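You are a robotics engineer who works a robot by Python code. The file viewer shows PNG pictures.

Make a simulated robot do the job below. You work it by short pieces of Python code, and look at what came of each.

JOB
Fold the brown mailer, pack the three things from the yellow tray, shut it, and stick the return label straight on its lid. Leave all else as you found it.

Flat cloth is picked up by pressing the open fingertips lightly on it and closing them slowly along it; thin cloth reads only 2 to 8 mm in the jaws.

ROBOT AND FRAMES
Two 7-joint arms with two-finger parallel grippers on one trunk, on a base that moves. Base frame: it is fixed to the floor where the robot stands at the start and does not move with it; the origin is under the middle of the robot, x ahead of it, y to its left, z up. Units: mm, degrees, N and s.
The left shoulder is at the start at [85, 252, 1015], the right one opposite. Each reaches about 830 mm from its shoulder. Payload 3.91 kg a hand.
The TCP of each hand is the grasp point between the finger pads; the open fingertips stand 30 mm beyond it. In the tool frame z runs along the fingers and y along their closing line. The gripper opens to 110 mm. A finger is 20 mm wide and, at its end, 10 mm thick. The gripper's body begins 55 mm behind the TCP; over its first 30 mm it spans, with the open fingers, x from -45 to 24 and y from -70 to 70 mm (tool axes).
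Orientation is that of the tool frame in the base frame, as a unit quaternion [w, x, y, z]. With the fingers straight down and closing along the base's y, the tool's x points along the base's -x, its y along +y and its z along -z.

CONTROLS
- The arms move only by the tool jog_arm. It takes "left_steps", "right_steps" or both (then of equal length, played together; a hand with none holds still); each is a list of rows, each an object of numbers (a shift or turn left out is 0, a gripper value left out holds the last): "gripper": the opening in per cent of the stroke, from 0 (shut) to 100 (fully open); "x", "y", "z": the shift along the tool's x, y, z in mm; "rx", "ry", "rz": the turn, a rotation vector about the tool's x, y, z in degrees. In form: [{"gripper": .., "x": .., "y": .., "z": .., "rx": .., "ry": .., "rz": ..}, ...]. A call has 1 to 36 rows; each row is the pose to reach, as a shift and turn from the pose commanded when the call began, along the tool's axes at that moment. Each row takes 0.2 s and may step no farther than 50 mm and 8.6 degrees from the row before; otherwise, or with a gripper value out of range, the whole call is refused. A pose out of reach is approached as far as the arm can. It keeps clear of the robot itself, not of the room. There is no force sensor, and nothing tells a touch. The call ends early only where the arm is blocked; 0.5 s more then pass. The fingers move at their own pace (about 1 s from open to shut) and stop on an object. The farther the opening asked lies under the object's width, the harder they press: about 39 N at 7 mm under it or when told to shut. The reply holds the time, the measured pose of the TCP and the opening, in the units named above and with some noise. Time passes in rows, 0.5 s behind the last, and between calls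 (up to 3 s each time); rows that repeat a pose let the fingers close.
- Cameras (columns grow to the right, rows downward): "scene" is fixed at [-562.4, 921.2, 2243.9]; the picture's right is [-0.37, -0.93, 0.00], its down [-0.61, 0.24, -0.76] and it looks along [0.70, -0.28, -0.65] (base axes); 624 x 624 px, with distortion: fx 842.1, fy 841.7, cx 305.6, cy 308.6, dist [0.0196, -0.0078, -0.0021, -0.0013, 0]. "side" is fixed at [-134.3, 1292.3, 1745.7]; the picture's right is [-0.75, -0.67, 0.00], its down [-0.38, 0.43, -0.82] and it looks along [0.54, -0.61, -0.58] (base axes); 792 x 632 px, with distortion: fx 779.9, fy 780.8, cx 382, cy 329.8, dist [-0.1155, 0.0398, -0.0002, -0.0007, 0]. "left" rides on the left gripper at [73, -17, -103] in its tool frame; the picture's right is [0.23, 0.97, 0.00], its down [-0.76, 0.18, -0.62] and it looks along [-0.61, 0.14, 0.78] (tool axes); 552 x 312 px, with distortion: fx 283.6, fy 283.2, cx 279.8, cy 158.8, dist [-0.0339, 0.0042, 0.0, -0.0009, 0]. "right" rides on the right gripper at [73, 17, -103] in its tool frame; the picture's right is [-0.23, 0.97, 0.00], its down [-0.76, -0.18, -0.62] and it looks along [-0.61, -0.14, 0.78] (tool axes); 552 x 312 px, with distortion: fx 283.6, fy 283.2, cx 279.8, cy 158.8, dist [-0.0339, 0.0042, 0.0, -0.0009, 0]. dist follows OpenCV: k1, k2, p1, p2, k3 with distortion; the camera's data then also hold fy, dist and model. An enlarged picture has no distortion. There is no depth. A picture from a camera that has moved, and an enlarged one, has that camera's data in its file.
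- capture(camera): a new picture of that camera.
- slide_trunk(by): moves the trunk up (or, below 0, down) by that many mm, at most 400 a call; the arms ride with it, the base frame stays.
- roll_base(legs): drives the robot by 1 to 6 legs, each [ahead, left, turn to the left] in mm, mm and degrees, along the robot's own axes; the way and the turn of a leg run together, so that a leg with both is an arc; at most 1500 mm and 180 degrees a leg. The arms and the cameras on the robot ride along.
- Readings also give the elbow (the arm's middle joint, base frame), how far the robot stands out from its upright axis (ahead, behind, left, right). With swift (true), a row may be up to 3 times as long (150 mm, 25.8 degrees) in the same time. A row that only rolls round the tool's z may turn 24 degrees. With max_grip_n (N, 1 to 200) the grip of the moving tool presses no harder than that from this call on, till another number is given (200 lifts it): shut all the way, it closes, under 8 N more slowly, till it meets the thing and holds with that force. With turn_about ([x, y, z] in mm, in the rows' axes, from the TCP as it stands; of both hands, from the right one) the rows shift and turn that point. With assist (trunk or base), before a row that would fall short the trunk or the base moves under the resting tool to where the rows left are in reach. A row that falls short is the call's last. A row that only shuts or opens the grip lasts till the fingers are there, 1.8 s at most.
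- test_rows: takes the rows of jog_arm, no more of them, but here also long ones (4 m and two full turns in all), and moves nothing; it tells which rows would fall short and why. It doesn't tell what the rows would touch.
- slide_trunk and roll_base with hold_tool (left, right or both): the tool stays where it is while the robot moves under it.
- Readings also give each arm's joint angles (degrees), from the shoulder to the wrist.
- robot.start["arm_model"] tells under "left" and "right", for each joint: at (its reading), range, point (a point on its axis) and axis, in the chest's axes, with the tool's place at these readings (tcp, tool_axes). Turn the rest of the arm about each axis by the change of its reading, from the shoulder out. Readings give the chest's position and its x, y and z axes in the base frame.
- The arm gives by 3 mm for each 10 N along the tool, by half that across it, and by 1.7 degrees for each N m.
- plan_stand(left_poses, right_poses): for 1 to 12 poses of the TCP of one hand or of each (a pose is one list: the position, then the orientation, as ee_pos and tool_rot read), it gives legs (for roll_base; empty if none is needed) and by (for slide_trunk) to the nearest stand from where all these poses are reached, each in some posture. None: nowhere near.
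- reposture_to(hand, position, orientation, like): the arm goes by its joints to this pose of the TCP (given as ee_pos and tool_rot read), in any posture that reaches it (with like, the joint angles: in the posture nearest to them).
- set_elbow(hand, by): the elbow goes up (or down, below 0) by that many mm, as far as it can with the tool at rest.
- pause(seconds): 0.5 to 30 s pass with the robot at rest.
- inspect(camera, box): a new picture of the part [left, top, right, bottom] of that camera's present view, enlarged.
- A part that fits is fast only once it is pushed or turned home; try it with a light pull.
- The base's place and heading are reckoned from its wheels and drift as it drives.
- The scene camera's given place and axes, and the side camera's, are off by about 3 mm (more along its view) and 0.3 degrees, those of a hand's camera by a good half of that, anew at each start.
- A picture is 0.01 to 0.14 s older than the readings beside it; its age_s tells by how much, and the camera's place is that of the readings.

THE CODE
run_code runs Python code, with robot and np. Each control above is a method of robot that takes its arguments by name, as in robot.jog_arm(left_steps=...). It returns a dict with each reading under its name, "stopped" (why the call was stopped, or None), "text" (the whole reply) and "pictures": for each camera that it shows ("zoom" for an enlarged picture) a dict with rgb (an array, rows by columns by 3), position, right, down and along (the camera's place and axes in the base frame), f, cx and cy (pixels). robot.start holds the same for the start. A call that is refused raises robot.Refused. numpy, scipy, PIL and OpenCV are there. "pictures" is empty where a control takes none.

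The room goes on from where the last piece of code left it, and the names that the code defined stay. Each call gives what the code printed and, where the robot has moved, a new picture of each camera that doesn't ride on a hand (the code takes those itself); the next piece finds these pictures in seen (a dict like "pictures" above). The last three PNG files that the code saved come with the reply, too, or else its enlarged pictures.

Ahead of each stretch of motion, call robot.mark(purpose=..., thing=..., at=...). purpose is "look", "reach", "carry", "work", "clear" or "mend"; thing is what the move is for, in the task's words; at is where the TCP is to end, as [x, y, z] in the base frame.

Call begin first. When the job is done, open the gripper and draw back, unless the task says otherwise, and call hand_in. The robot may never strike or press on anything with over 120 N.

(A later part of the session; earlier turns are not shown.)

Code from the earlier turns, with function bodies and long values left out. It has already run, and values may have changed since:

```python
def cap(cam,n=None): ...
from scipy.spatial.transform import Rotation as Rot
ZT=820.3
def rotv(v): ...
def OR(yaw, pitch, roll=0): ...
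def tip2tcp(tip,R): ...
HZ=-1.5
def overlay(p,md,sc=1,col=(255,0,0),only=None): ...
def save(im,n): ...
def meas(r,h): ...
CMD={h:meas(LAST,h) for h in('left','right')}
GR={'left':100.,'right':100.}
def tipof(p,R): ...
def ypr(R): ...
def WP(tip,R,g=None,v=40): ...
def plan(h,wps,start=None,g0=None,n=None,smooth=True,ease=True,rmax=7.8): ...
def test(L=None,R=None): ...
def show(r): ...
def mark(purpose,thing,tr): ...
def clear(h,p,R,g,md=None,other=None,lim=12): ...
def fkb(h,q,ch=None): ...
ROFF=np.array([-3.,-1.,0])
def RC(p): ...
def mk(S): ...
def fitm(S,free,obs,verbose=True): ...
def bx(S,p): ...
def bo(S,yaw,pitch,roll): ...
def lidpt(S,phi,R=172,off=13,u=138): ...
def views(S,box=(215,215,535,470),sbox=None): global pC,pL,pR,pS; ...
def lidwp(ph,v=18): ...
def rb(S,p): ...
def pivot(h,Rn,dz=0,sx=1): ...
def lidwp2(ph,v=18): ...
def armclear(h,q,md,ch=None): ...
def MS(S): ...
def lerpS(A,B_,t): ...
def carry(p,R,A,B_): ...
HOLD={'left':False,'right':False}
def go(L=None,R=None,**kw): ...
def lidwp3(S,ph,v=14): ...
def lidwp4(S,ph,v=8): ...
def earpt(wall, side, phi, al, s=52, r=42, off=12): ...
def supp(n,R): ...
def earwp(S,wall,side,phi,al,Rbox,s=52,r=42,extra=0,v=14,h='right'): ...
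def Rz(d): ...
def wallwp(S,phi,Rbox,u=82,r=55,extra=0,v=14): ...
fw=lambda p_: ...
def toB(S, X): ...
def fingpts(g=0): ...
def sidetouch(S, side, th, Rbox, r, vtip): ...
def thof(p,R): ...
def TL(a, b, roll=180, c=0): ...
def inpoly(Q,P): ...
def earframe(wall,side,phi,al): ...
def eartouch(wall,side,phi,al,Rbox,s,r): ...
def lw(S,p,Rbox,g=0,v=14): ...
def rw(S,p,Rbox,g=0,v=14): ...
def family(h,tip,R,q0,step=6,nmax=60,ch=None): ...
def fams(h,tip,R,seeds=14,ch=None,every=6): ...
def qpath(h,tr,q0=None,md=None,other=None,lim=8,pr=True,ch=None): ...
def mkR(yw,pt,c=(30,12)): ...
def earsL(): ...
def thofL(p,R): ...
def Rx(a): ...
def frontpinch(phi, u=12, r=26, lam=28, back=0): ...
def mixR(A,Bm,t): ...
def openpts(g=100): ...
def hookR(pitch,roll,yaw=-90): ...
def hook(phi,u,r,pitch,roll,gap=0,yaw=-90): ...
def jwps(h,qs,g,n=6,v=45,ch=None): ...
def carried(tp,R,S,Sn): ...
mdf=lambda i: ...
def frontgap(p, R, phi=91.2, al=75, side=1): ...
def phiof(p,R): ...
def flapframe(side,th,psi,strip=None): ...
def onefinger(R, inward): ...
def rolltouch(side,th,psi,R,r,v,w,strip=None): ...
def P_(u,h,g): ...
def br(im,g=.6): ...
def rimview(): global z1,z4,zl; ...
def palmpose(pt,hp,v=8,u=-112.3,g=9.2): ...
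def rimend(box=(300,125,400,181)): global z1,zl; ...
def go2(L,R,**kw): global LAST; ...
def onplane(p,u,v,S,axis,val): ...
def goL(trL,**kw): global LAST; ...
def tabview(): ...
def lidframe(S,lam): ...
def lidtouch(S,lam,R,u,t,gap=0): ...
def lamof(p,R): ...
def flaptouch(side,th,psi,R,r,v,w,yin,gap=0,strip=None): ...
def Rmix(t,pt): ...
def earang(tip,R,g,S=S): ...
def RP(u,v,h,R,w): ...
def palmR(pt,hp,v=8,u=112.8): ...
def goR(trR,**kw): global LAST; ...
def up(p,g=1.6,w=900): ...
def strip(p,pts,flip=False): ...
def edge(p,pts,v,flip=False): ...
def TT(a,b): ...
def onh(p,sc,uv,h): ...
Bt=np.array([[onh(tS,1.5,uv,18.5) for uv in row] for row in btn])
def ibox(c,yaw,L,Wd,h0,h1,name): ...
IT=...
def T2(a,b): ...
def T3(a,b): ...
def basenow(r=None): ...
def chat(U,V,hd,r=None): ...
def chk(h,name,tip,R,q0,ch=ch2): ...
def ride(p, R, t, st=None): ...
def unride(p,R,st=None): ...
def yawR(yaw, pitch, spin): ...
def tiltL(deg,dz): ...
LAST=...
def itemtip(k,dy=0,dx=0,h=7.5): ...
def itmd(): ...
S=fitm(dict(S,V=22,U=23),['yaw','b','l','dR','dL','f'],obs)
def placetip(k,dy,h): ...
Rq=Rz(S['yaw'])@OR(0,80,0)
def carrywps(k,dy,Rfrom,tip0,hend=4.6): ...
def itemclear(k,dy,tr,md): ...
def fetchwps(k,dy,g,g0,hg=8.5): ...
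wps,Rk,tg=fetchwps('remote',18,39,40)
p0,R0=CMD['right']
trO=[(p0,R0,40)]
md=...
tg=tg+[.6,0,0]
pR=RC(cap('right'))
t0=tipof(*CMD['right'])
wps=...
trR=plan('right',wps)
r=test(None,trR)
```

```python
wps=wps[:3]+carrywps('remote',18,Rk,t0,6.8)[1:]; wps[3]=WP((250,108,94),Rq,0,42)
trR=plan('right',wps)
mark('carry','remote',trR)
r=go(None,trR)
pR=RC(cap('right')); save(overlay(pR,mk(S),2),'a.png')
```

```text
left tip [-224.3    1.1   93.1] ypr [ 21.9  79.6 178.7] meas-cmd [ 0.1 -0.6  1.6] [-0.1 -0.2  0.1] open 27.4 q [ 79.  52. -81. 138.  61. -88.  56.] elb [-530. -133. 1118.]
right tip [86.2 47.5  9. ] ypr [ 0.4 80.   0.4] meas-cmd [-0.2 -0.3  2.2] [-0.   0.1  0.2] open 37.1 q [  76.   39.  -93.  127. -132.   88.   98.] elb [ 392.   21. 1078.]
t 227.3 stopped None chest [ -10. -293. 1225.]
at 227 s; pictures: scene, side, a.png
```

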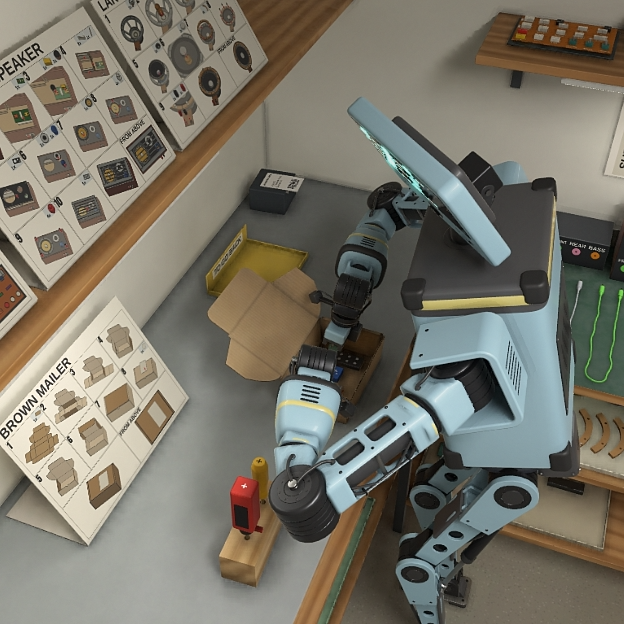

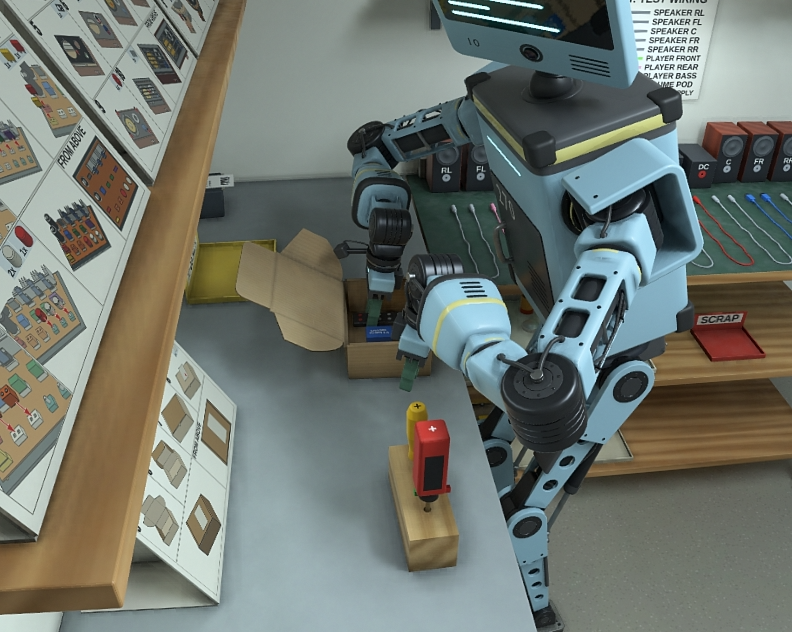

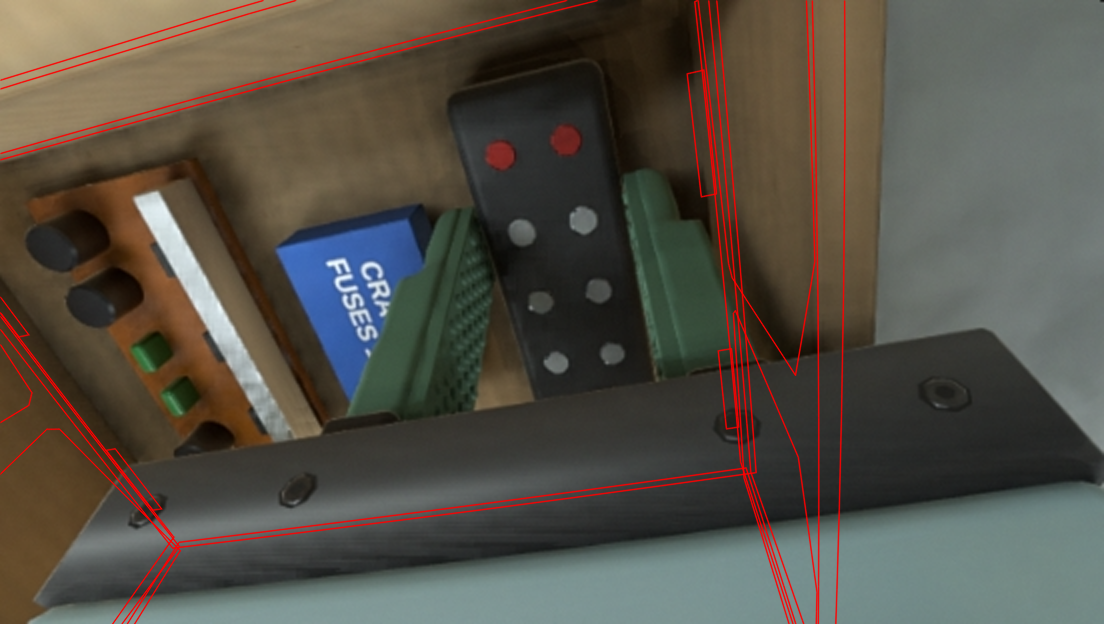

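```python
print(HZ)
UX=np.array([1.,0,0])
def LF(lam,b=None):
    b=np.radians(S['b'] if b is None else b); l=np.radians(lam)
    return np.array([0,77+77.5*np.cos(b),1.5+77.5*np.sin(b)]),np.array([0,-np.sin(l),np.cos(l)]),np.array([0,-np.cos(l),-np.sin(l)])
def RR(lam,sg=1):
    O,d,n=LF(lam); z=-UX; x=sg*d; return np.stack([x,np.cross(z,x),z],1)
def rlid(lam,u,t,nA,w,b=None,g=None,v=14):   # nA: lid-frame n of the outer finger's pad, w: opening
    O,d,n=LF(lam,b); return rw(S,O+u*UX+t*d+(nA+w/2)*n,RR(lam),w/1.1 if g is None else g,v)
def SL(lam,b=None,**k):
    b=S['b'] if b is None else b; return dict(S,b=b,l=lam-(b-90),**k)
lam0=S['b']-90+S['l']; print('lam0',lam0)
p0,R0=CMD['right']; t0=tipof(p0,R0)
Rg=Rz(S['yaw'])@RR(lam0); print(ypr(Rg),np.degrees(Rot.from_matrix(Rg@R0.T).magnitude()))
wR=[WP(t0+[0,0,30],R0,40,20),WP(t0+[2,0,78],R0,40,28),WP(t0+[40,0,108],mixR(R0,Rg,.1),40,30),WP((200,90,135),mixR(R0,Rg,.45),40,30),WP((215,165,150),mixR(R0,Rg,.8),42,30),rlid(lam0,165,108,-5,47,v=25)]
trR=plan('right',wR,g0=40)
qR1=qpath('right',trR,md=mk(S),lim=12)
tr2=plan('right',[rlid(lam0,72,108,-1.5,6)]+[rlid(l,72,108,-1.5,6) for l in(-40,-20,0,20,40,55,70)],start=trR[-1][:2])
qR2=qpath('right',tr2[::3]+tr2[-1:],q0=qR1,md={'base':mk(S)['base'],'oR':mk(S)['oR']},lim=12)
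```

```text
-1.5
lam0 -59.900000000000006
(np.float64(-89.0), np.float64(-0.0), np.float64(59.90000000000001)) 91.74509094879294
0 [86. 48. 15.] [  77.   39.  -92.  127. -131.   89.   98.]  [ 393.   20. 1080.] {'fing-base': 11, 'fing-ebR': 11, 'fing-iR': 11} {}
1 [86. 48. 36.] [  79.   40.  -91.  129. -128.   91.   99.]  [ 394.   24. 1089.] {'fing-ebR': 11, 'fing-iR': 11} {}
2 [87. 48. 63.] [  81.   40.  -88.  132. -124.   94.   99.]  [ 394.   29. 1102.] {} {}
3 [90. 48. 89.] [  83.   41.  -86.  134. -121.   95.   99.]  [ 400.   31. 1114.] {} {}
4 [112.  48. 108.] [  84.   50.  -83.  139. -119.   89.   95.]  [ 442.    7. 1129.] {} {}
5 [135.  48. 118.] [  82.   60.  -81.  143. -118.   80.   88.]  [ 486.  -31. 1144.] {} {}
6 [156.  55. 124.] [  80.   71.  -79.  143. -116.   67.   77.]  [ 524.  -78. 1163.] {} {}
7 [176.  66. 128.] [  78.   80.  -78.  141. -109.   54.   64.]  [ 547. -120. 1182.] {} {}
8 [192.  79. 132.] [ 77.  85. -79. 136. -97.  43.  47.]  [ 558. -147. 1195.] {} {}
9 [201.  92. 136.] [ 75.  87. -79. 130. -81.  36.  27.]  [ 561. -159. 1200.] {} {}
10 [206. 109. 140.] [ 74.  87. -79. 124. -60.  33.   4.]  [ 561. -157. 1198.] {} {}
11 [211. 129. 145.] [ 72.  85. -78. 116. -41.  36. -16.]  [ 557. -148. 1190.] {} {}
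12 [214. 149. 148.] [ 69.  81. -77. 107. -27.  42. -31.]  [ 551. -134. 1176.] {} {}
13 [215. 164. 150.] [ 66.  77. -75.  99. -17.  49. -42.]  [ 543. -119. 1159.] {} {}
14 [210. 175. 150.] [ 64.  72. -73.  92. -11.  56. -50.]  [ 531. -103. 1139.] {} {}
15 [196. 183. 149.] [ 62.  67. -72.  86.  -6.  62. -55.]  [ 515.  -86. 1116.] {} {}
16 [188. 186. 149.] [ 61.  64. -71.  83.  -5.  65. -57.]  [ 505.  -78. 1104.] {} {}
0 [177. 188. 146.] [ 61.  63. -71.  83.  -5.  64. -57.]  [ 501.  -74. 1099.] {} {}
1 [122. 195. 136.] [ 62.  57. -72.  84.  -7.  57. -57.]  [ 479.  -55. 1082.] {} {}
2 [ 96. 196. 134.] [ 63.  54. -73.  85.  -7.  54. -56.]  [ 468.  -47. 1075.] {} {}
3 [ 95. 175. 160.] [ 60.  58. -68.  94. -10.  50. -71.]  [ 486.  -64. 1083.] {} {}
4 [ 94. 139. 181.] [ 54.  63. -62. 104. -12.  45. -90.]  [ 506.  -90. 1089.] {} {}
5 [ 93.  99. 187.] [  45.   67.  -56.  113.  -13.   41. -112.]  [ 521. -116. 1093.] {} {}
6 [ 93.  60. 178.] [  34.   69.  -49.  119.  -14.   39. -137.]  [ 530. -142. 1091.] {} {}
7 [ 92.  27. 154.] [  23.   68.  -44.  121.  -16.   38. -162.]  [ 532. -166. 1081.] {} {}
8 [ 92.   4. 121.] [   3.   56.  -23.  119.  -37.   45. -172.]  [ 507. -224. 1022.] {} {}
9 [ 92.   2. 114.] [   1.   52.  -19.  119.  -43.   48. -172.]  [ 495. -240. 1005.] {} {}
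at 227 s; pictures: none, as the robot has not moved
```

```python
def RR(lam,sg=-1):
    O,d,n=LF(lam); z=-UX; x=sg*d; return np.stack([x,np.cross(z,x),z],1)
Rg=Rz(S['yaw'])@RR(lam0); print(ypr(Rg),np.degrees(Rot.from_matrix(Rg@R0.T).magnitude()))
def spin(R,a): return R@rotv(np.array([0,0,np.radians(a)]))
Rg1=Rz(S['yaw'])@RR(lam0,1)
def Rmid(f,a): return spin(mixR(R0,Rg1,f),a)
wR=[WP(t0+[0,0,30],R0,40,20),WP(t0+[2,0,78],R0,40,28),WP(t0+[35,0,110],Rmid(.05,12),40,30),WP((185,80,138),Rmid(.25,55),40,30),WP((225,130,152),Rmid(.55,110),42,30),WP((222,172,152),Rmid(.85,158),42,30),rlid(lam0,165,108,-5,47,v=25)]
trR=plan('right',wR,g0=40,rmax=8.2)
qR1=qpath('right',trR,md=mk(S),lim=12)
tr2=plan('right',[rlid(lam0,72,108,-1.5,6)]+[rlid(l,72,108,-1.5,6) for l in(-40,-20,0,20,40,55,70)],start=trR[-1][:2])
qR2=qpath('right',tr2[::3]+tr2[-1:],q0=qR1,md={'base':mk(S)['base'],'oR':mk(S)['oR']},lim=12)
```

```text
(np.float64(-89.0), np.float64(-0.0), np.float64(-120.09999999999998)) 165.8237911004056
0 [86. 48. 15.] [  77.   39.  -92.  127. -131.   89.   98.]  [ 393.   20. 1080.] {'fing-base': 11, 'fing-ebR': 11, 'fing-iR': 11} {}
1 [86. 48. 36.] [  79.   40.  -91.  129. -128.   91.   99.]  [ 394.   24. 1089.] {'fing-ebR': 11, 'fing-iR': 11} {}
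2 [87. 48. 63.] [  81.   40.  -88.  132. -124.   94.   99.]  [ 394.   29. 1101.] {} {}
3 [90. 48. 89.] [  83.   41.  -86.  134. -120.   96.  101.]  [ 398.   32. 1113.] {} {}
4 [111.  48. 111.] [  83.   47.  -82.  138. -118.   94.  104.]  [ 431.   15. 1126.] {} {}
5 [130.  48. 120.] [  82.   54.  -79.  141. -116.   90.  107.]  [ 460.   -7. 1133.] {} {}
6 [143.  52. 126.] [  81.   59.  -76.  142. -114.   85.  110.]  [ 484.  -30. 1141.] {} {}
7 [156.  58. 130.] [  79.   65.  -73.  141. -112.   80.  112.]  [ 504.  -53. 1149.] {} {}
8 [167.  65. 133.] [  77.   69.  -72.  141. -110.   74.  114.]  [ 520.  -74. 1157.] {} {}
9 [177.  73. 136.] [  76.   74.  -70.  140. -108.   68.  116.]  [ 533.  -93. 1166.] {} {}
10 [185.  80. 138.] [  74.   77.  -69.  139. -107.   62.  119.]  [ 542. -110. 1174.] {} {}
11 [193.  87. 141.] [  74.   80.  -69.  136. -100.   58.  118.]  [ 548. -123. 1181.] {} {}
12 [201.  94. 144.] [ 73.  82. -68. 133. -93.  53. 117.]  [ 552. -133. 1187.] {} {}
13 [208. 101. 146.] [ 72.  84. -68. 129. -86.  50. 116.]  [ 556. -142. 1192.] {} {}
14 [215. 108. 148.] [ 71.  85. -68. 126. -78.  47. 114.]  [ 558. -148. 1195.] {} {}
15 [220. 115. 150.] [ 70.  86. -69. 124. -71.  44. 112.]  [ 559. -152. 1197.] {} {}
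16 [224. 122. 151.] [ 69.  87. -69. 121. -63.  41. 111.]  [ 560. -155. 1198.] {} {}
17 [225. 129. 152.] [ 67.  87. -70. 119. -56.  39. 110.]  [ 560. -156. 1197.] {} {}
18 [225. 136. 152.] [ 67.  85. -69. 115. -48.  41. 108.]  [ 558. -149. 1191.] {} {}
19 [225. 143. 152.] [ 66.  83. -69. 110. -40.  44. 107.]  [ 555. -142. 1183.] {} {}
20 [224. 150. 152.] [ 65.  81. -69. 106. -34.  47. 107.]  [ 551. -134. 1174.] {} {}
21 [224. 157. 152.] [ 64.  79. -69. 102. -28.  50. 108.]  [ 547. -127. 1166.] {} {}
22 [223. 163. 152.] [ 63.  77. -69.  98. -22.  52. 109.]  [ 543. -121. 1157.] {} {}
23 [222. 169. 152.] [ 62.  75. -69.  95. -17.  54. 111.]  [ 539. -115. 1148.] {} {}
24 [220. 175. 152.] [ 61.  73. -69.  91. -12.  58. 113.]  [ 533. -107. 1138.] {} {}
25 [210. 180. 151.] [ 61.  69. -70.  87. -10.  62. 117.]  [ 523.  -95. 1124.] {} {}
26 [196. 184. 150.] [ 61.  66. -70.  84.  -6.  64. 121.]  [ 511.  -84. 1110.] {} {}
27 [188. 186. 149.] [ 61.  64. -71.  83.  -5.  65. 123.]  [ 505.  -78. 1103.] {} {}
0 [177. 188. 146.] [ 61.  63. -71.  83.  -5.  64. 123.]  [ 501.  -74. 1099.] {} {}
1 [122. 195. 136.] [ 62.  57. -72.  84.  -7.  57. 124.]  [ 479.  -55. 1081.] {} {}
2 [ 96. 196. 134.] [ 63.  54. -72.  85.  -8.  54. 124.]  [ 468.  -47. 1074.] {} {}
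3 [ 95. 175. 160.] [ 59.  58. -67.  94. -10.  50. 109.]  [ 486.  -65. 1082.] {} {}
4 [ 94. 139. 181.] [ 53.  63. -61. 104. -12.  45.  90.]  [ 506.  -90. 1088.] {} {}
5 [ 93.  99. 187.] [ 45.  67. -55. 113. -13.  41.  68.]  [ 521. -117. 1092.] {} {}
6 [ 93.  60. 178.] [ 34.  69. -49. 119. -14.  39.  43.]  [ 530. -142. 1091.] {} {}
7 [ 92.  27. 154.] [ 23.  68. -43. 121. -17.  38.  18.]  [ 532. -166. 1080.] {} {}
8 [ 92.   4. 121.] [ 13.  64. -38. 119. -22.  40.  -5.]  [ 526. -189. 1057.] {} {}
9 [ 92.   2. 114.] [ 12.  63. -38. 119. -23.  41.  -9.]  [ 523. -193. 1052.] {} {}
at 227 s; pictures: none, as the robot has not moved
```

```python
RLp=OR(85,70,90)
wL=[lw(S,(-170,-10,104),mixR(Rz(-S['yaw'])@CMD['left'][1],RLp,.6),0,26),lw(S,(-108,0,98),RLp,0,22),lw(S,(-105.5,0,87),RLp,0,10),lw(S,(-105.5,0,78.5),RLp,0,5)]
trL=plan('left',wL)
trO=[(p0,R0,40)]
trLL=[(*CMD['left'],GR['left'])]*6+trL
qL1=qpath('left',trL,md=mk(S),other=trR[5:],lim=10)
r=test(trLL,trO+trR)
```

```text
0 [-211.    4.   95.] [ 80.  50. -80. 137.  63. -88.  59.]  [-523. -125. 1116.] {} {}
1 [-185.    9.  100.] [ 79.  46. -78. 134.  66. -88.  64.]  [-509. -110. 1110.] {} {}
2 [-161.   13.  103.] [ 79.  43. -77. 132.  69. -87.  69.]  [-496.  -98. 1102.] {} {}
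3 [-137.   17.  104.] [ 78.  40. -76. 129.  70. -86.  73.]  [-482.  -88. 1094.] {} {'arm-red': 12}
4 [-110.   21.  102.] [ 77.  36. -75. 127.  70. -85.  78.]  [-464.  -76. 1085.] {} {'arm-red': -2}
5 [-89.  23. 100.] [ 76.  33. -75. 125.  70. -83.  81.]  [-451.  -71. 1076.] {} {'arm-yellow': 24, 'arm-red': -10}
6 [-83.  24.  94.] [ 75.  33. -75. 124.  69. -82.  82.]  [-449.  -73. 1070.] {} {'arm-yellow': 20, 'arm-red': -11}
7 [-82.  24.  85.] [ 74.  33. -76. 123.  68. -81.  81.]  [-448.  -75. 1066.] {'fing-oL': 3, 'fing-iL': 4} {'arm-yellow': 19, 'arm-red': -10}
8 [-82.  24.  80.] [ 74.  33. -76. 123.  67. -81.  81.]  [-448.  -76. 1064.] {'fing-efL': 10, 'fing-oL': 0, 'fing-iL': 0} {'arm-yellow': 18, 'arm-red': -9}
9 [-82.  24.  78.] [ 73.  33. -76. 123.  67. -81.  81.]  [-448.  -77. 1063.] {'fing-ebL': 10, 'fing-efL': 8, 'fing-oL': 0, 'fing-iL': 0} {'arm-yellow': 18, 'arm-red': -9}
every row is in reach
at 227 s; pictures: scene, side
```

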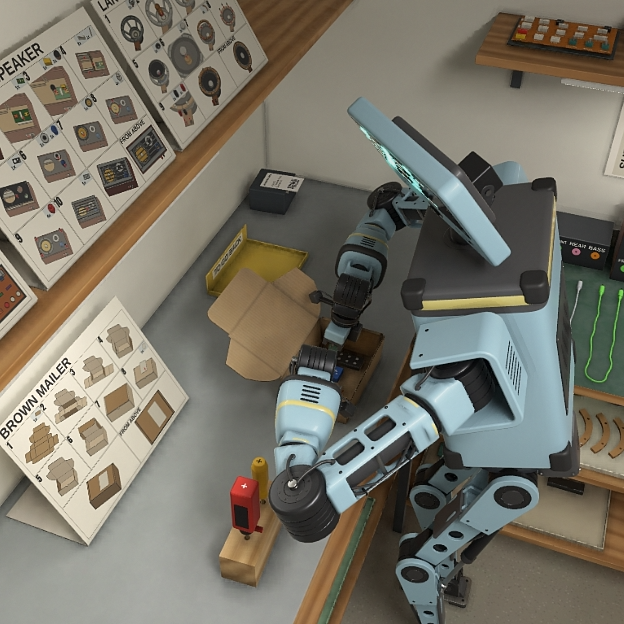

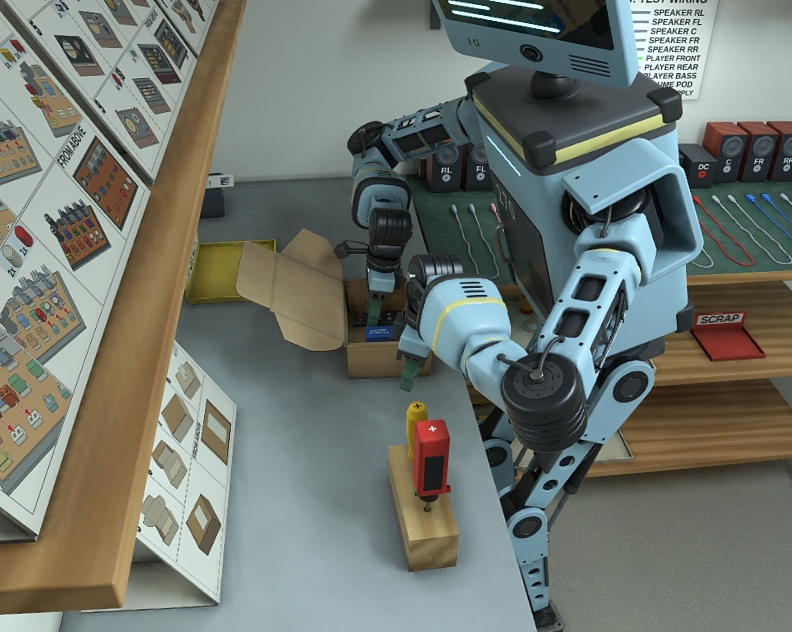

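```python
def touch(C,e1,e2,m,mask,R,a,b_,gap=0,g=0):
    X=fingpts(g)@R.T; A=X@e1+a; Bb=X@e2+b_; mm=mask(A,Bb); i=np.argmin(np.where(mm,X@m,1e9))
    return C+a*e1+b_*e2+(1.5+gap-X[i]@m)*m,(round(A[i]),round(Bb[i]))
def Lflap(lam,al,R,t,s,gap=0,b=None):
    O,d,n=LF(lam,b); a=np.radians(al); e=-np.cos(a)*UX+np.sin(a)*n; m=-np.sin(a)*UX-np.cos(a)*n
    return touch(O-105*UX,d,e,m,lambda T,s_:(s_>0)&(s_<np.interp(T,[2.5,4.5,13.5,34.5,65.5,118.5,142.5],[0,13,28,47,68,68,0])),R,t,s,gap)
def Ltuck(lam,tau,R,u,r,gap=0,b=None):
    O,d,n=LF(lam,b); a=np.radians(tau); e=np.cos(a)*d+np.sin(a)*n; m=np.sin(a)*d-np.cos(a)*n
    return touch(O+150*d,UX,e,m,lambda U_,r_:(np.abs(U_)<101)&(r_>0)&(r_<71),R,u,r,gap)
def Llid(lam,R,u,t,gap=0,b=None):
    O,d,n=LF(lam,b); return touch(O,UX,d,-n,lambda U_,t_:(np.abs(U_)<105)&(t_>0)&(t_<150),R,u,t,gap)
RF=OR(85,42,90); RT=OR(85,35,90); RP2=OR(70,60,90)
def leftplan():
    w=[lw(S,(-125,5,105),OR(85,64,90),0,18),lw(S,(-182,60,150),OR(85,50,90),0,30),lw(S,(-186,100,166),RF,0,22)]
    for lam,al,gap in((0,0,5),(0,20,0),(2,45,0),(3,70,0),(5,90,0),(10,97,0),(24,97,0),(38,95,0)):
        p,info=Lflap(lam,al,RF,88,50,gap); print('flap',lam,al,p.round(),info); w.append(lw(S,p,RF,0,14))
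    w+=[lw(S,(-130,-15,170),RF,0,25),lw(S,(-115,-30,232),RT,0,28)]
    for lam,tau,r_,gap in((44,0,42,6),(44,25,42,0),(45,55,42,0),(46,85,42,0),(50,112,40,0),(58,110,36,0),(66,102,30,0)):
        p,info=Ltuck(lam,tau,RT,-60,r_,gap); print('tuck',lam,tau,p.round(),info); w.append(lw(S,p,RT,0,14))
    w+=[lw(S,(-55,-85,140),OR(82,42,90),0,16),lw(S,(-40,-60,160),OR(75,54,90),0,16)]
    for lam in(70,80,90):
        p,info=Llid(lam,RP2,-15,135); print('lid',lam,p.round(),info); w.append(lw(S,p,RP2,0,14))
    return w
wAll=leftplan()
F=family('left',tipof(*CMD['left']),CMD['left'][1],LAST['left_joint angles'])
for q,e in F[::3]: print(q.round(),(e-[0,0,ZT]).round())
```

```text
flap 0 0 [-155.  102.  167.] (108, 68)
flap 0 20 [-156.   78.  167.] (96, 47)
flap 2 45 [-149.   54.  166.] (96, 52)
flap 3 70 [-132.   36.  164.] (96, 56)
flap 5 90 [-113.   27.  162.] (96, 58)
flap 10 97 [-106.   19.  157.] (94, 40)
flap 24 97 [-107.    2.  139.] (91, 38)
flap 38 95 [-108.  -10.  117.] (100, 53)
tuck 44 0 [-60. -35. 230.] (-65, 44)
tuck 44 25 [-60. -55. 213.] (-65, 49)
tuck 45 55 [-60. -65. 187.] (-67, 34)
tuck 46 85 [-60. -64. 165.] (-67, 40)
tuck 50 112 [-60. -55. 141.] (-67, 44)
tuck 58 110 [-60. -62. 125.] (-67, 41)
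tuck 66 102 [-60. -71. 113.] (-67, 35)
lid 70 [-15. -40. 134.] (-20, 145)
lid 80 [-15. -48. 109.] (-20, 146)
lid 90 [-15. -51.  84.] (-25, 133)
[  44.   37.  -41.  138.   48. -113.   38.] [-466. -186.  163.]
[  52.   44.  -51.  138.   53. -106.   44.] [-494. -171.  200.]
[ 62.  48. -61. 138.  57. -99.  49.] [-514. -156.  238.]
[ 72.  51. -73. 138.  59. -92.  53.] [-526. -143.  275.]
[ 83.  52. -85. 138.  62. -86.  57.] [-532. -131.  311.]
[ 94.  52. -97. 138.  63. -79.  60.] [-533. -119.  346.]
[ 105.   51. -109.  138.   65.  -73.   64.] [-529. -107.  383.]
[ 116.   48. -121.  138.   66.  -65.   67.] [-519.  -94.  422.]
[ 125.   43. -132.  138.   66.  -57.   71.] [-501.  -82.  463.]
[ 134.   36. -141.  138.   66.  -48.   77.] [-473.  -70.  506.]
at 227 s; pictures: none, as the robot has not moved
```

```python
trAll=plan('left',wAll,start=trL[-1][:2],g0=0)
for target in(350,390):
    q0=min(F,key=lambda x:abs(x[1][2]-ZT-target))[0]; print('start',q0.round())
    q=qpath('left',trL,q0=q0,pr=False); mn={}
    for i,t in enumerate([trL[-1]]+trAll):
        q=qpath('left',[t],q0=q,pr=False); _,_,pts=fkb('left',q); ac=armclear('left',q,{}); cl=clear('left',*t,None,None,25)
        if i%4==0 or ac or cl: print(i,tipof(t[0],t[1]).round(),q.round(),(pts[3]-[0,0,ZT]).round(),round(np.linalg.norm(pts[5]-pts[1])),ac,cl)
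```

```text
start [ 94.  52. -97. 138.  63. -79.  60.]
0 [-82.  24.  78.] [ 86.  34. -90. 123.  71. -70.  85.] [-457.  -55.  298.] 360 {'arm-red': 10} {}
1 [-87.  24.  85.] [ 86.  36. -89. 124.  73. -69.  84.] [-465.  -60.  300.] 356 {'arm-red': 14} {}
4 [-134.   52.  130.] [ 86.  49. -82. 123.  88. -60.  66.] [-521. -112.  318.] 360 {} {}
8 [-157.  126.  166.] [ 83.  50. -74. 106. 109. -57.  41.] [-523. -118.  311.] 433 {} {}
12 [-131.   95.  167.] [ 83.  50. -76. 114. 104. -53.  48.] [-525. -121.  311.] 400 {} {}
16 [-96.  54. 163.] [ 83.  50. -79. 123.  95. -49.  60.] [-522. -118.  307.] 360 {} {}
20 [-84.  19. 126.] [ 78.  50. -83. 127.  85. -44.  65.] [-523. -129.  290.] 339 {} {}
21 [-86.  14. 117.] [ 77.  51. -83. 128.  84. -43.  64.] [-525. -134.  286.] 337 {'arm-yellow': 25} {}
24 [-105.    5.  194.] [ 83.  57. -77. 134.  95. -46.  65.] [-547. -150.  323.] 306 {} {}
28 [-52.  -9. 231.] [ 86.  50. -77. 137.  88. -43.  79.] [-524. -114.  322.] 289 {} {}
32 [-38. -36. 206.] [ 82.  48. -80. 141.  77. -42.  86.] [-518. -114.  304.] 270 {} {}
36 [-38. -35. 151.] [ 76.  48. -85. 138.  71. -38.  81.] [-516. -126.  278.] 289 {} {}
40 [-37. -55. 120.] [ 71.  48. -87. 139.  60. -40.  86.] [-512. -136.  257.] 281 {} {}
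42 [-30. -59. 147.] [ 75.  42. -83. 144.  56. -56. 102.] [-489. -102.  262.] 256 {'arm-red': 19} {}
43 [-24. -46. 157.] [ 79.  36. -82. 143.  58. -64. 109.] [-466.  -74.  271.] 263 {'arm-red': 0} {}
44 [-16. -36. 160.] [ 82.  31. -81. 140.  59. -70. 113.] [-443.  -52.  278.] 275 {'arm-red': -5} {}
45 [ -6. -27. 154.] [ 83.  28. -82. 137.  59. -72. 116.] [-425.  -41.  277.] 289 {'arm-yellow': 19, 'arm-red': -2} {}
46 [  4. -20. 143.] [ 83.  24. -83. 134.  57. -74. 117.] [-409.  -34.  274.] 304 {'arm-yellow': 13, 'arm-red': 5} {}
47 [  7. -18. 132.] [ 82.  23. -85. 133.  56. -75. 119.] [-400.  -31.  269.] 312 {'arm-yellow': 8, 'arm-red': 9} {}
48 [  7. -22. 119.] [ 81.  23. -86. 133.  53. -75. 119.] [-401.  -35.  261.] 311 {'arm-yellow': 2, 'arm-red': 5} {}
49 [  7. -26. 105.] [ 79.  23. -88. 133.  51. -74. 119.] [-402.  -40.  253.] 312 {'arm-yellow': -3, 'arm-red': 2} {}
50 [  7. -28.  91.] [ 78.  24. -89. 132.  49. -73. 119.] [-403.  -45.  245.] 316 {'arm-yellow': -6, 'arm-red': 0} {}
51 [  7. -29.  84.] [ 77.  24. -90. 132.  48. -72. 118.] [-403.  -47.  242.] 318 {'arm-yellow': -8, 'arm-red': -1} {}
start [ 109.   50. -113.  138.   65.  -70.   65.]
0 [-82.  24.  78.] [  99.   33. -103.  123.   75.  -59.   89.] [-454.  -37.  352.] 360 {} {}
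4 [-134.   52.  130.] [ 99.  49. -98. 123.  92. -51.  66.] [-523. -100.  365.] 360 {} {}
8 [-157.  126.  166.] [ 94.  51. -88. 106. 117. -50.  37.] [-528. -111.  348.] 433 {} {}
12 [-131.   95.  167.] [ 95.  51. -91. 114. 111. -45.  45.] [-530. -112.  351.] 400 {} {}
16 [-96.  54. 163.] [ 96.  50. -95. 123. 101. -39.  58.] [-526. -106.  353.] 360 {} {}
20 [-84.  19. 126.] [ 93.  50. -99. 127.  89. -34.  66.] [-525. -110.  338.] 339 {} {}
24 [-105.    5.  194.] [ 99.  58. -95. 134. 100. -38.  63.] [-550. -140.  368.] 306 {} {}
28 [-52.  -9. 231.] [102.  51. -94. 137.  92. -33.  79.] [-528. -105.  377.] 289 {} {}
32 [-38. -36. 206.] [ 98.  49. -97. 141.  76. -31.  90.] [-521.  -99.  360.] 270 {} {}
36 [-38. -35. 151.] [  91.   48. -101.  138.   68.  -28.   88.] [-517. -102.  329.] 289 {} {}
40 [-37. -55. 120.] [  84.   47. -100.  139.   56.  -32.   95.] [-513. -110.  299.] 281 {} {}
44 [-16. -36. 160.] [ 94.  32. -92. 140.  60. -61. 119.] [-448.  -37.  331.] 275 {} {}
48 [  7. -22. 119.] [ 91.  23. -96. 133.  55. -66. 126.] [-402.  -16.  312.] 311 {} {}
50 [  7. -28.  91.] [ 88.  23. -99. 132.  50. -65. 126.] [-402.  -22.  293.] 316 {'arm-red': 22} {}
51 [  7. -29.  84.] [ 87.  23. -99. 132.  49. -64. 126.] [-402.  -24.  289.] 318 {'arm-red': 19} {}
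at 227 s; pictures: none, as the robot has not moved
```

```python
mark('reach','left rim of the brown mailer',trL)
r=robot.set_elbow(hand='left',by=105); LAST=r
for h in('left','right'): CMD[h]=meas(r,h)
show(r)
trL=plan('left',wL); trR=plan('right',wR,g0=40,rmax=8.2); trO=[(*CMD['right'],40)]
qL1=qpath('left',trL,md=mk(S),other=trR[5:],lim=10)
trLL=[(*CMD['left'],GR['left'])]*6+trL
r=test(trLL,trO+trR)
if 'every row' in r['text']:
    mark('reach','right dust flap of the brown mailer',trR)
    r=go(trLL,trO+trR); HOLD['left']=True
    views(S,(215,185,475,393),(180,210,420,450))
```

```text
left tip [-224.3    1.4   92.6] ypr [ 21.4  79.4 179.2] meas-cmd [0. 0. 0.] [0. 0. 0.] open 27.4 q [ 110.   49. -115.  138.   65.  -69.   66.] elb [-524. -102. 1222.]
right tip [85.8 47.8  8.9] ypr [-0.2 80.   1. ] meas-cmd [0. 0. 0.] [0. 0. 0.] open 37.1 q [  76.   39.  -93.  127. -132.   88.   98.] elb [ 391.   19. 1076.]
t 228.7 stopped None chest [ -10. -292. 1224.]
0 [-211.    4.   96.] [ 110.   48. -113.  137.   68.  -68.   68.]  [-519.  -93. 1222.] {} {}
1 [-185.    9.  101.] [ 110.   45. -110.  135.   72.  -67.   72.]  [-507.  -79. 1220.] {} {}
2 [-161.   13.  104.] [ 108.   42. -108.  132.   75.  -65.   76.]  [-496.  -67. 1216.] {} {}
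3 [-137.   17.  104.] [ 107.   39. -106.  130.   77.  -63.   80.]  [-484.  -56. 1210.] {} {}
4 [-110.   21.  102.] [ 105.   36. -105.  127.   78.  -62.   85.]  [-468.  -43. 1202.] {} {}
5 [-89.  23. 100.] [ 103.   33. -104.  125.   78.  -60.   88.]  [-457.  -36. 1194.] {} {}
6 [-83.  24.  94.] [ 102.   33. -104.  124.   78.  -59.   89.]  [-455.  -35. 1188.] {} {}
7 [-82.  24.  85.] [ 101.   33. -105.  123.   76.  -58.   89.]  [-453.  -34. 1182.] {'fing-oL': 3, 'fing-iL': 4} {}
8 [-82.  24.  80.] [ 101.   33. -105.  123.   76.  -58.   89.]  [-453.  -34. 1179.] {'fing-efL': 10, 'fing-oL': 0, 'fing-iL': 0} {}
9 [-82.  24.  78.] [ 101.   33. -105.  123.   76.  -58.   89.]  [-453.  -34. 1179.] {'fing-ebL': 10, 'fing-efL': 8, 'fing-oL': 0, 'fing-iL': 0} {}
every row is in reach
left tip [-81.   24.   81.4] ypr [85.6 69.8 90.4] meas-cmd [1.4 0.  2.9] [ 0.1 -0.1  0. ] open 0.0 q [ 100.   32. -104.  123.   76.  -58.   89.] elb [-453.  -37. 1180.]
right tip [188.  184.4 147.9] ypr [ -88.8    0.4 -120.4] meas-cmd [ 0.1 -2.  -0.7] [ 0.3 -0.4 -0.2] open 46.3 q [ 60.  64. -70.  82.  -5.  65. 123.] elb [ 503.  -77. 1104.]
t 235.2 stopped None chest [ -10. -294. 1225.]
at 235 s; pictures: scene, side, a.png, b.png, c.png
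```

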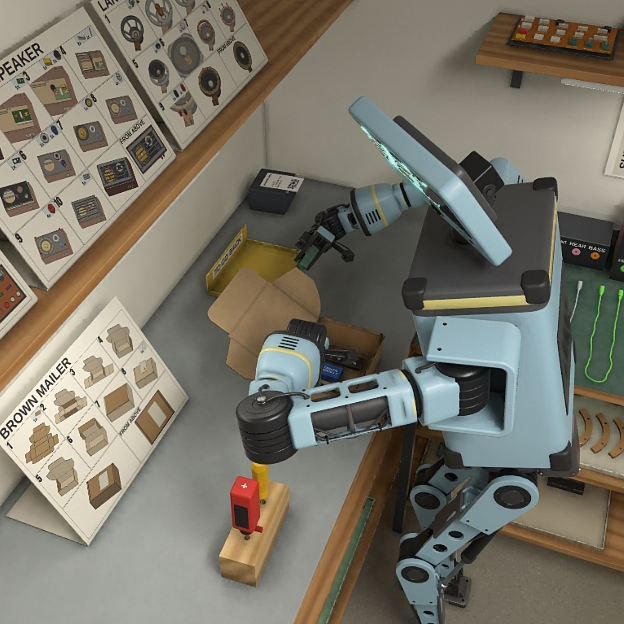

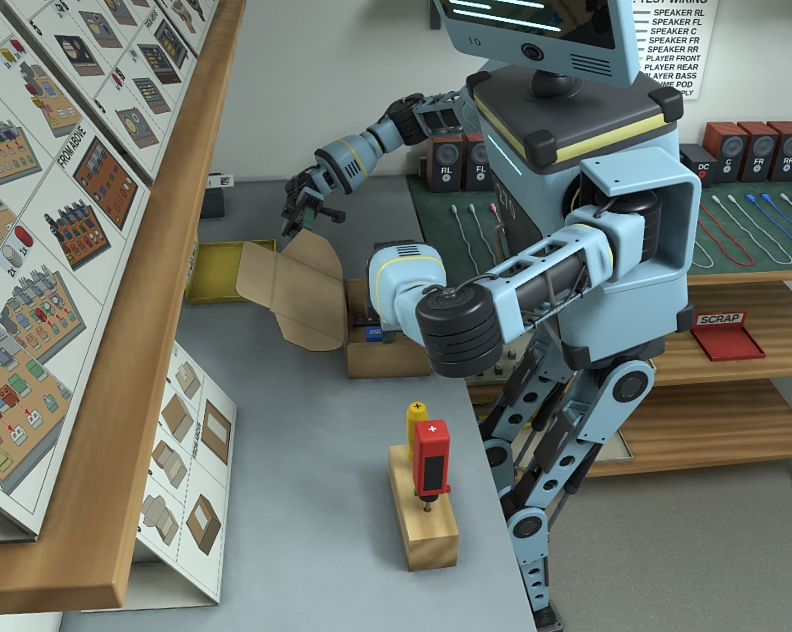

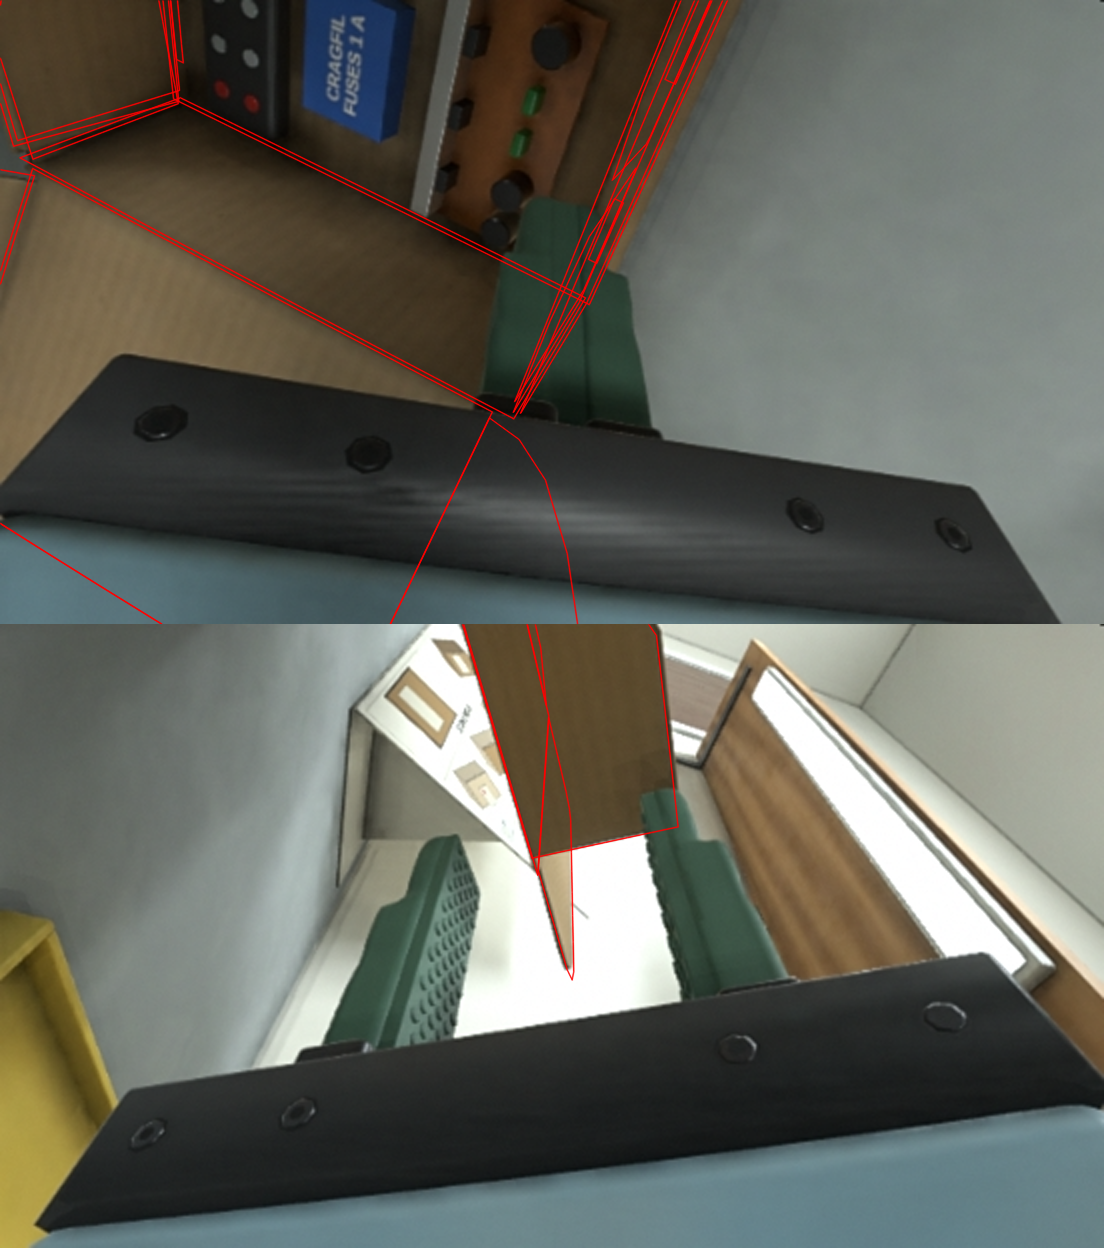

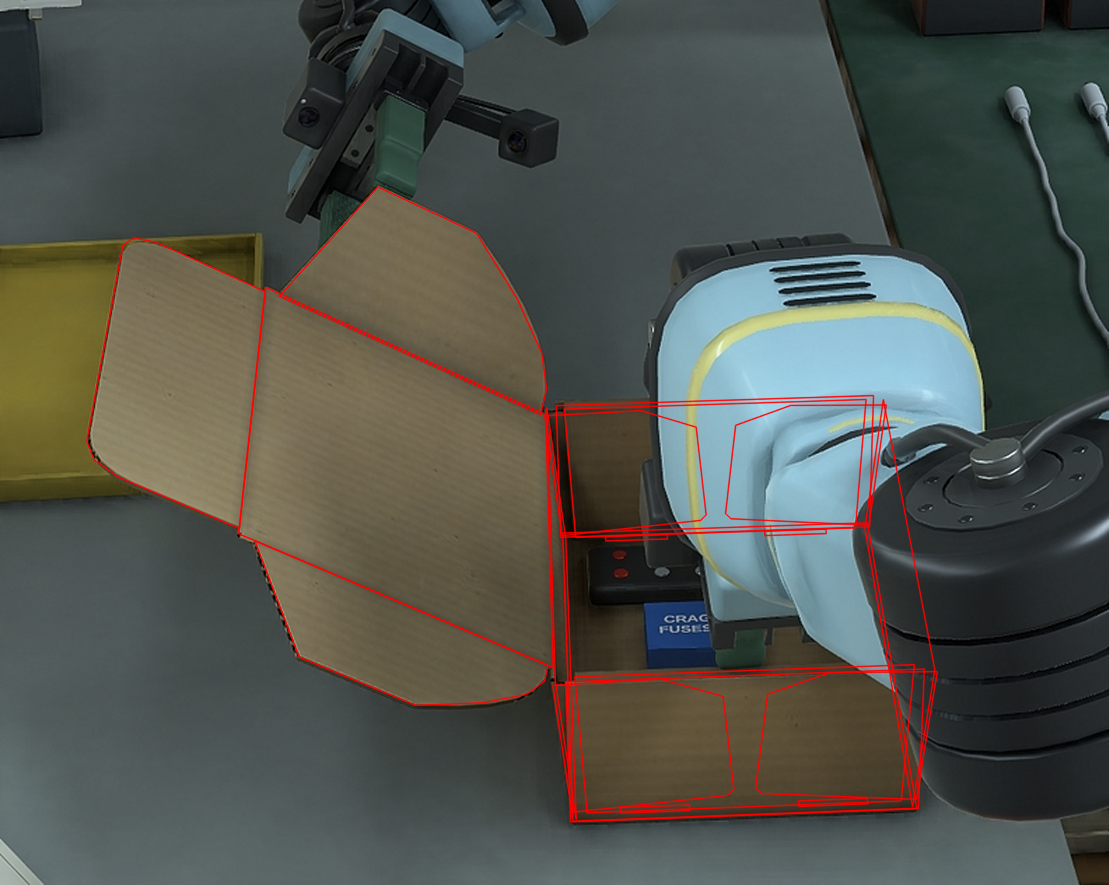

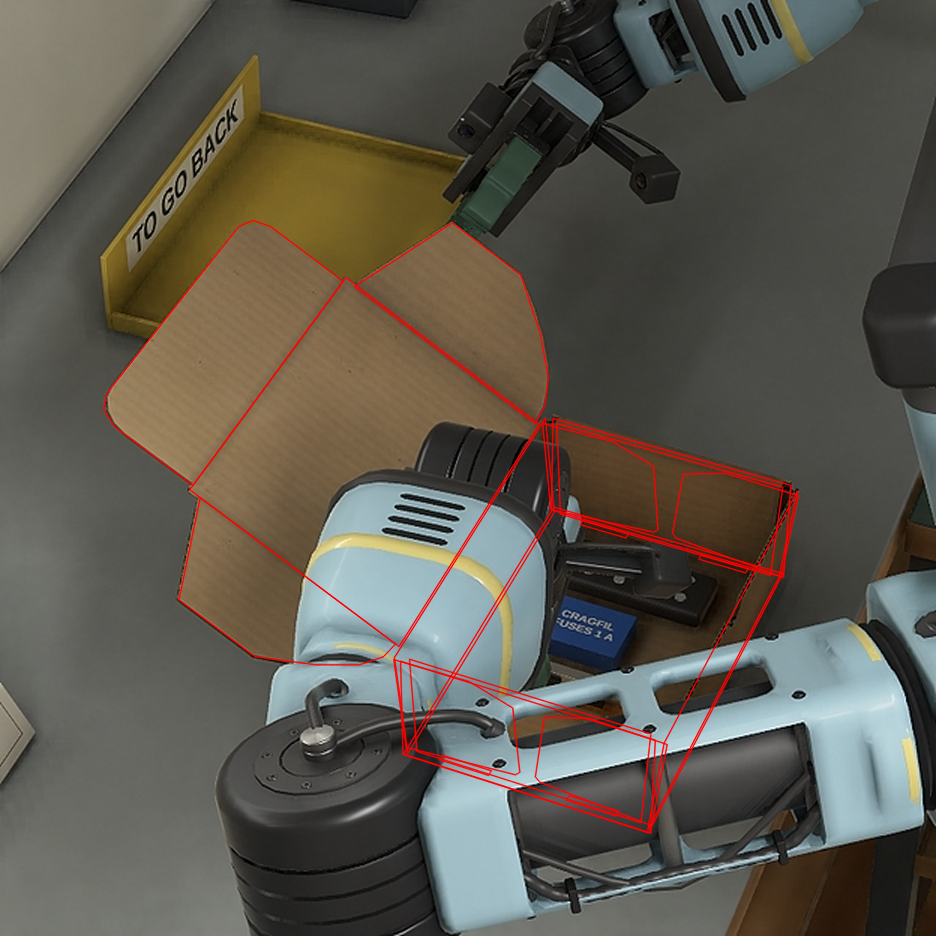

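```python
path=[(138,-5,41),(118,-4.5,40.5),(104,-4,40),(90,-3,38),(78,-2.5,31),(72,-2,22),(70,-2,13)]
wR=[rlid(lam0,u,108,nA,nB-nA,v=12) for u,nA,nB in path]
trR=plan('right',wR)
p,R,_,_=rlid(lam0,70,108,-1.5,6); trR+=[(p,R,5),(p,R,0)]
r=test(None,trR)
if 'every row' in r['text']:
    mark('work','right dust flap of the brown mailer',trR)
    r=go(None,trR,max_grip_n=14)
    S['dR']=178
    views(S,(215,185,475,393),(180,210,420,450))
```

```text
every row is in reach
left tip [-80.6  23.8  77.3] ypr [86.2 70.  89.8] meas-cmd [ 1.9 -0.  -1.2] [-0.1 -0.  -0.1] open 0.0 q [ 100.   32. -105.  122.   75.  -58.   89.] elb [-453.  -35. 1175.]
right tip [ 94.2 196.3 133.4] ypr [ -89.1    0.  -120.4] meas-cmd [ 1.1 -0.1 -0.7] [ 0.3 -0.   0.1] open 0.0 q [ 62.  54. -72.  84.  -8.  54. 124.] elb [ 468.  -50. 1076.]
t 239.9 stopped None chest [ -11. -294. 1226.]
at 240 s; pictures: scene, side, a.png, b.png, c.png
```

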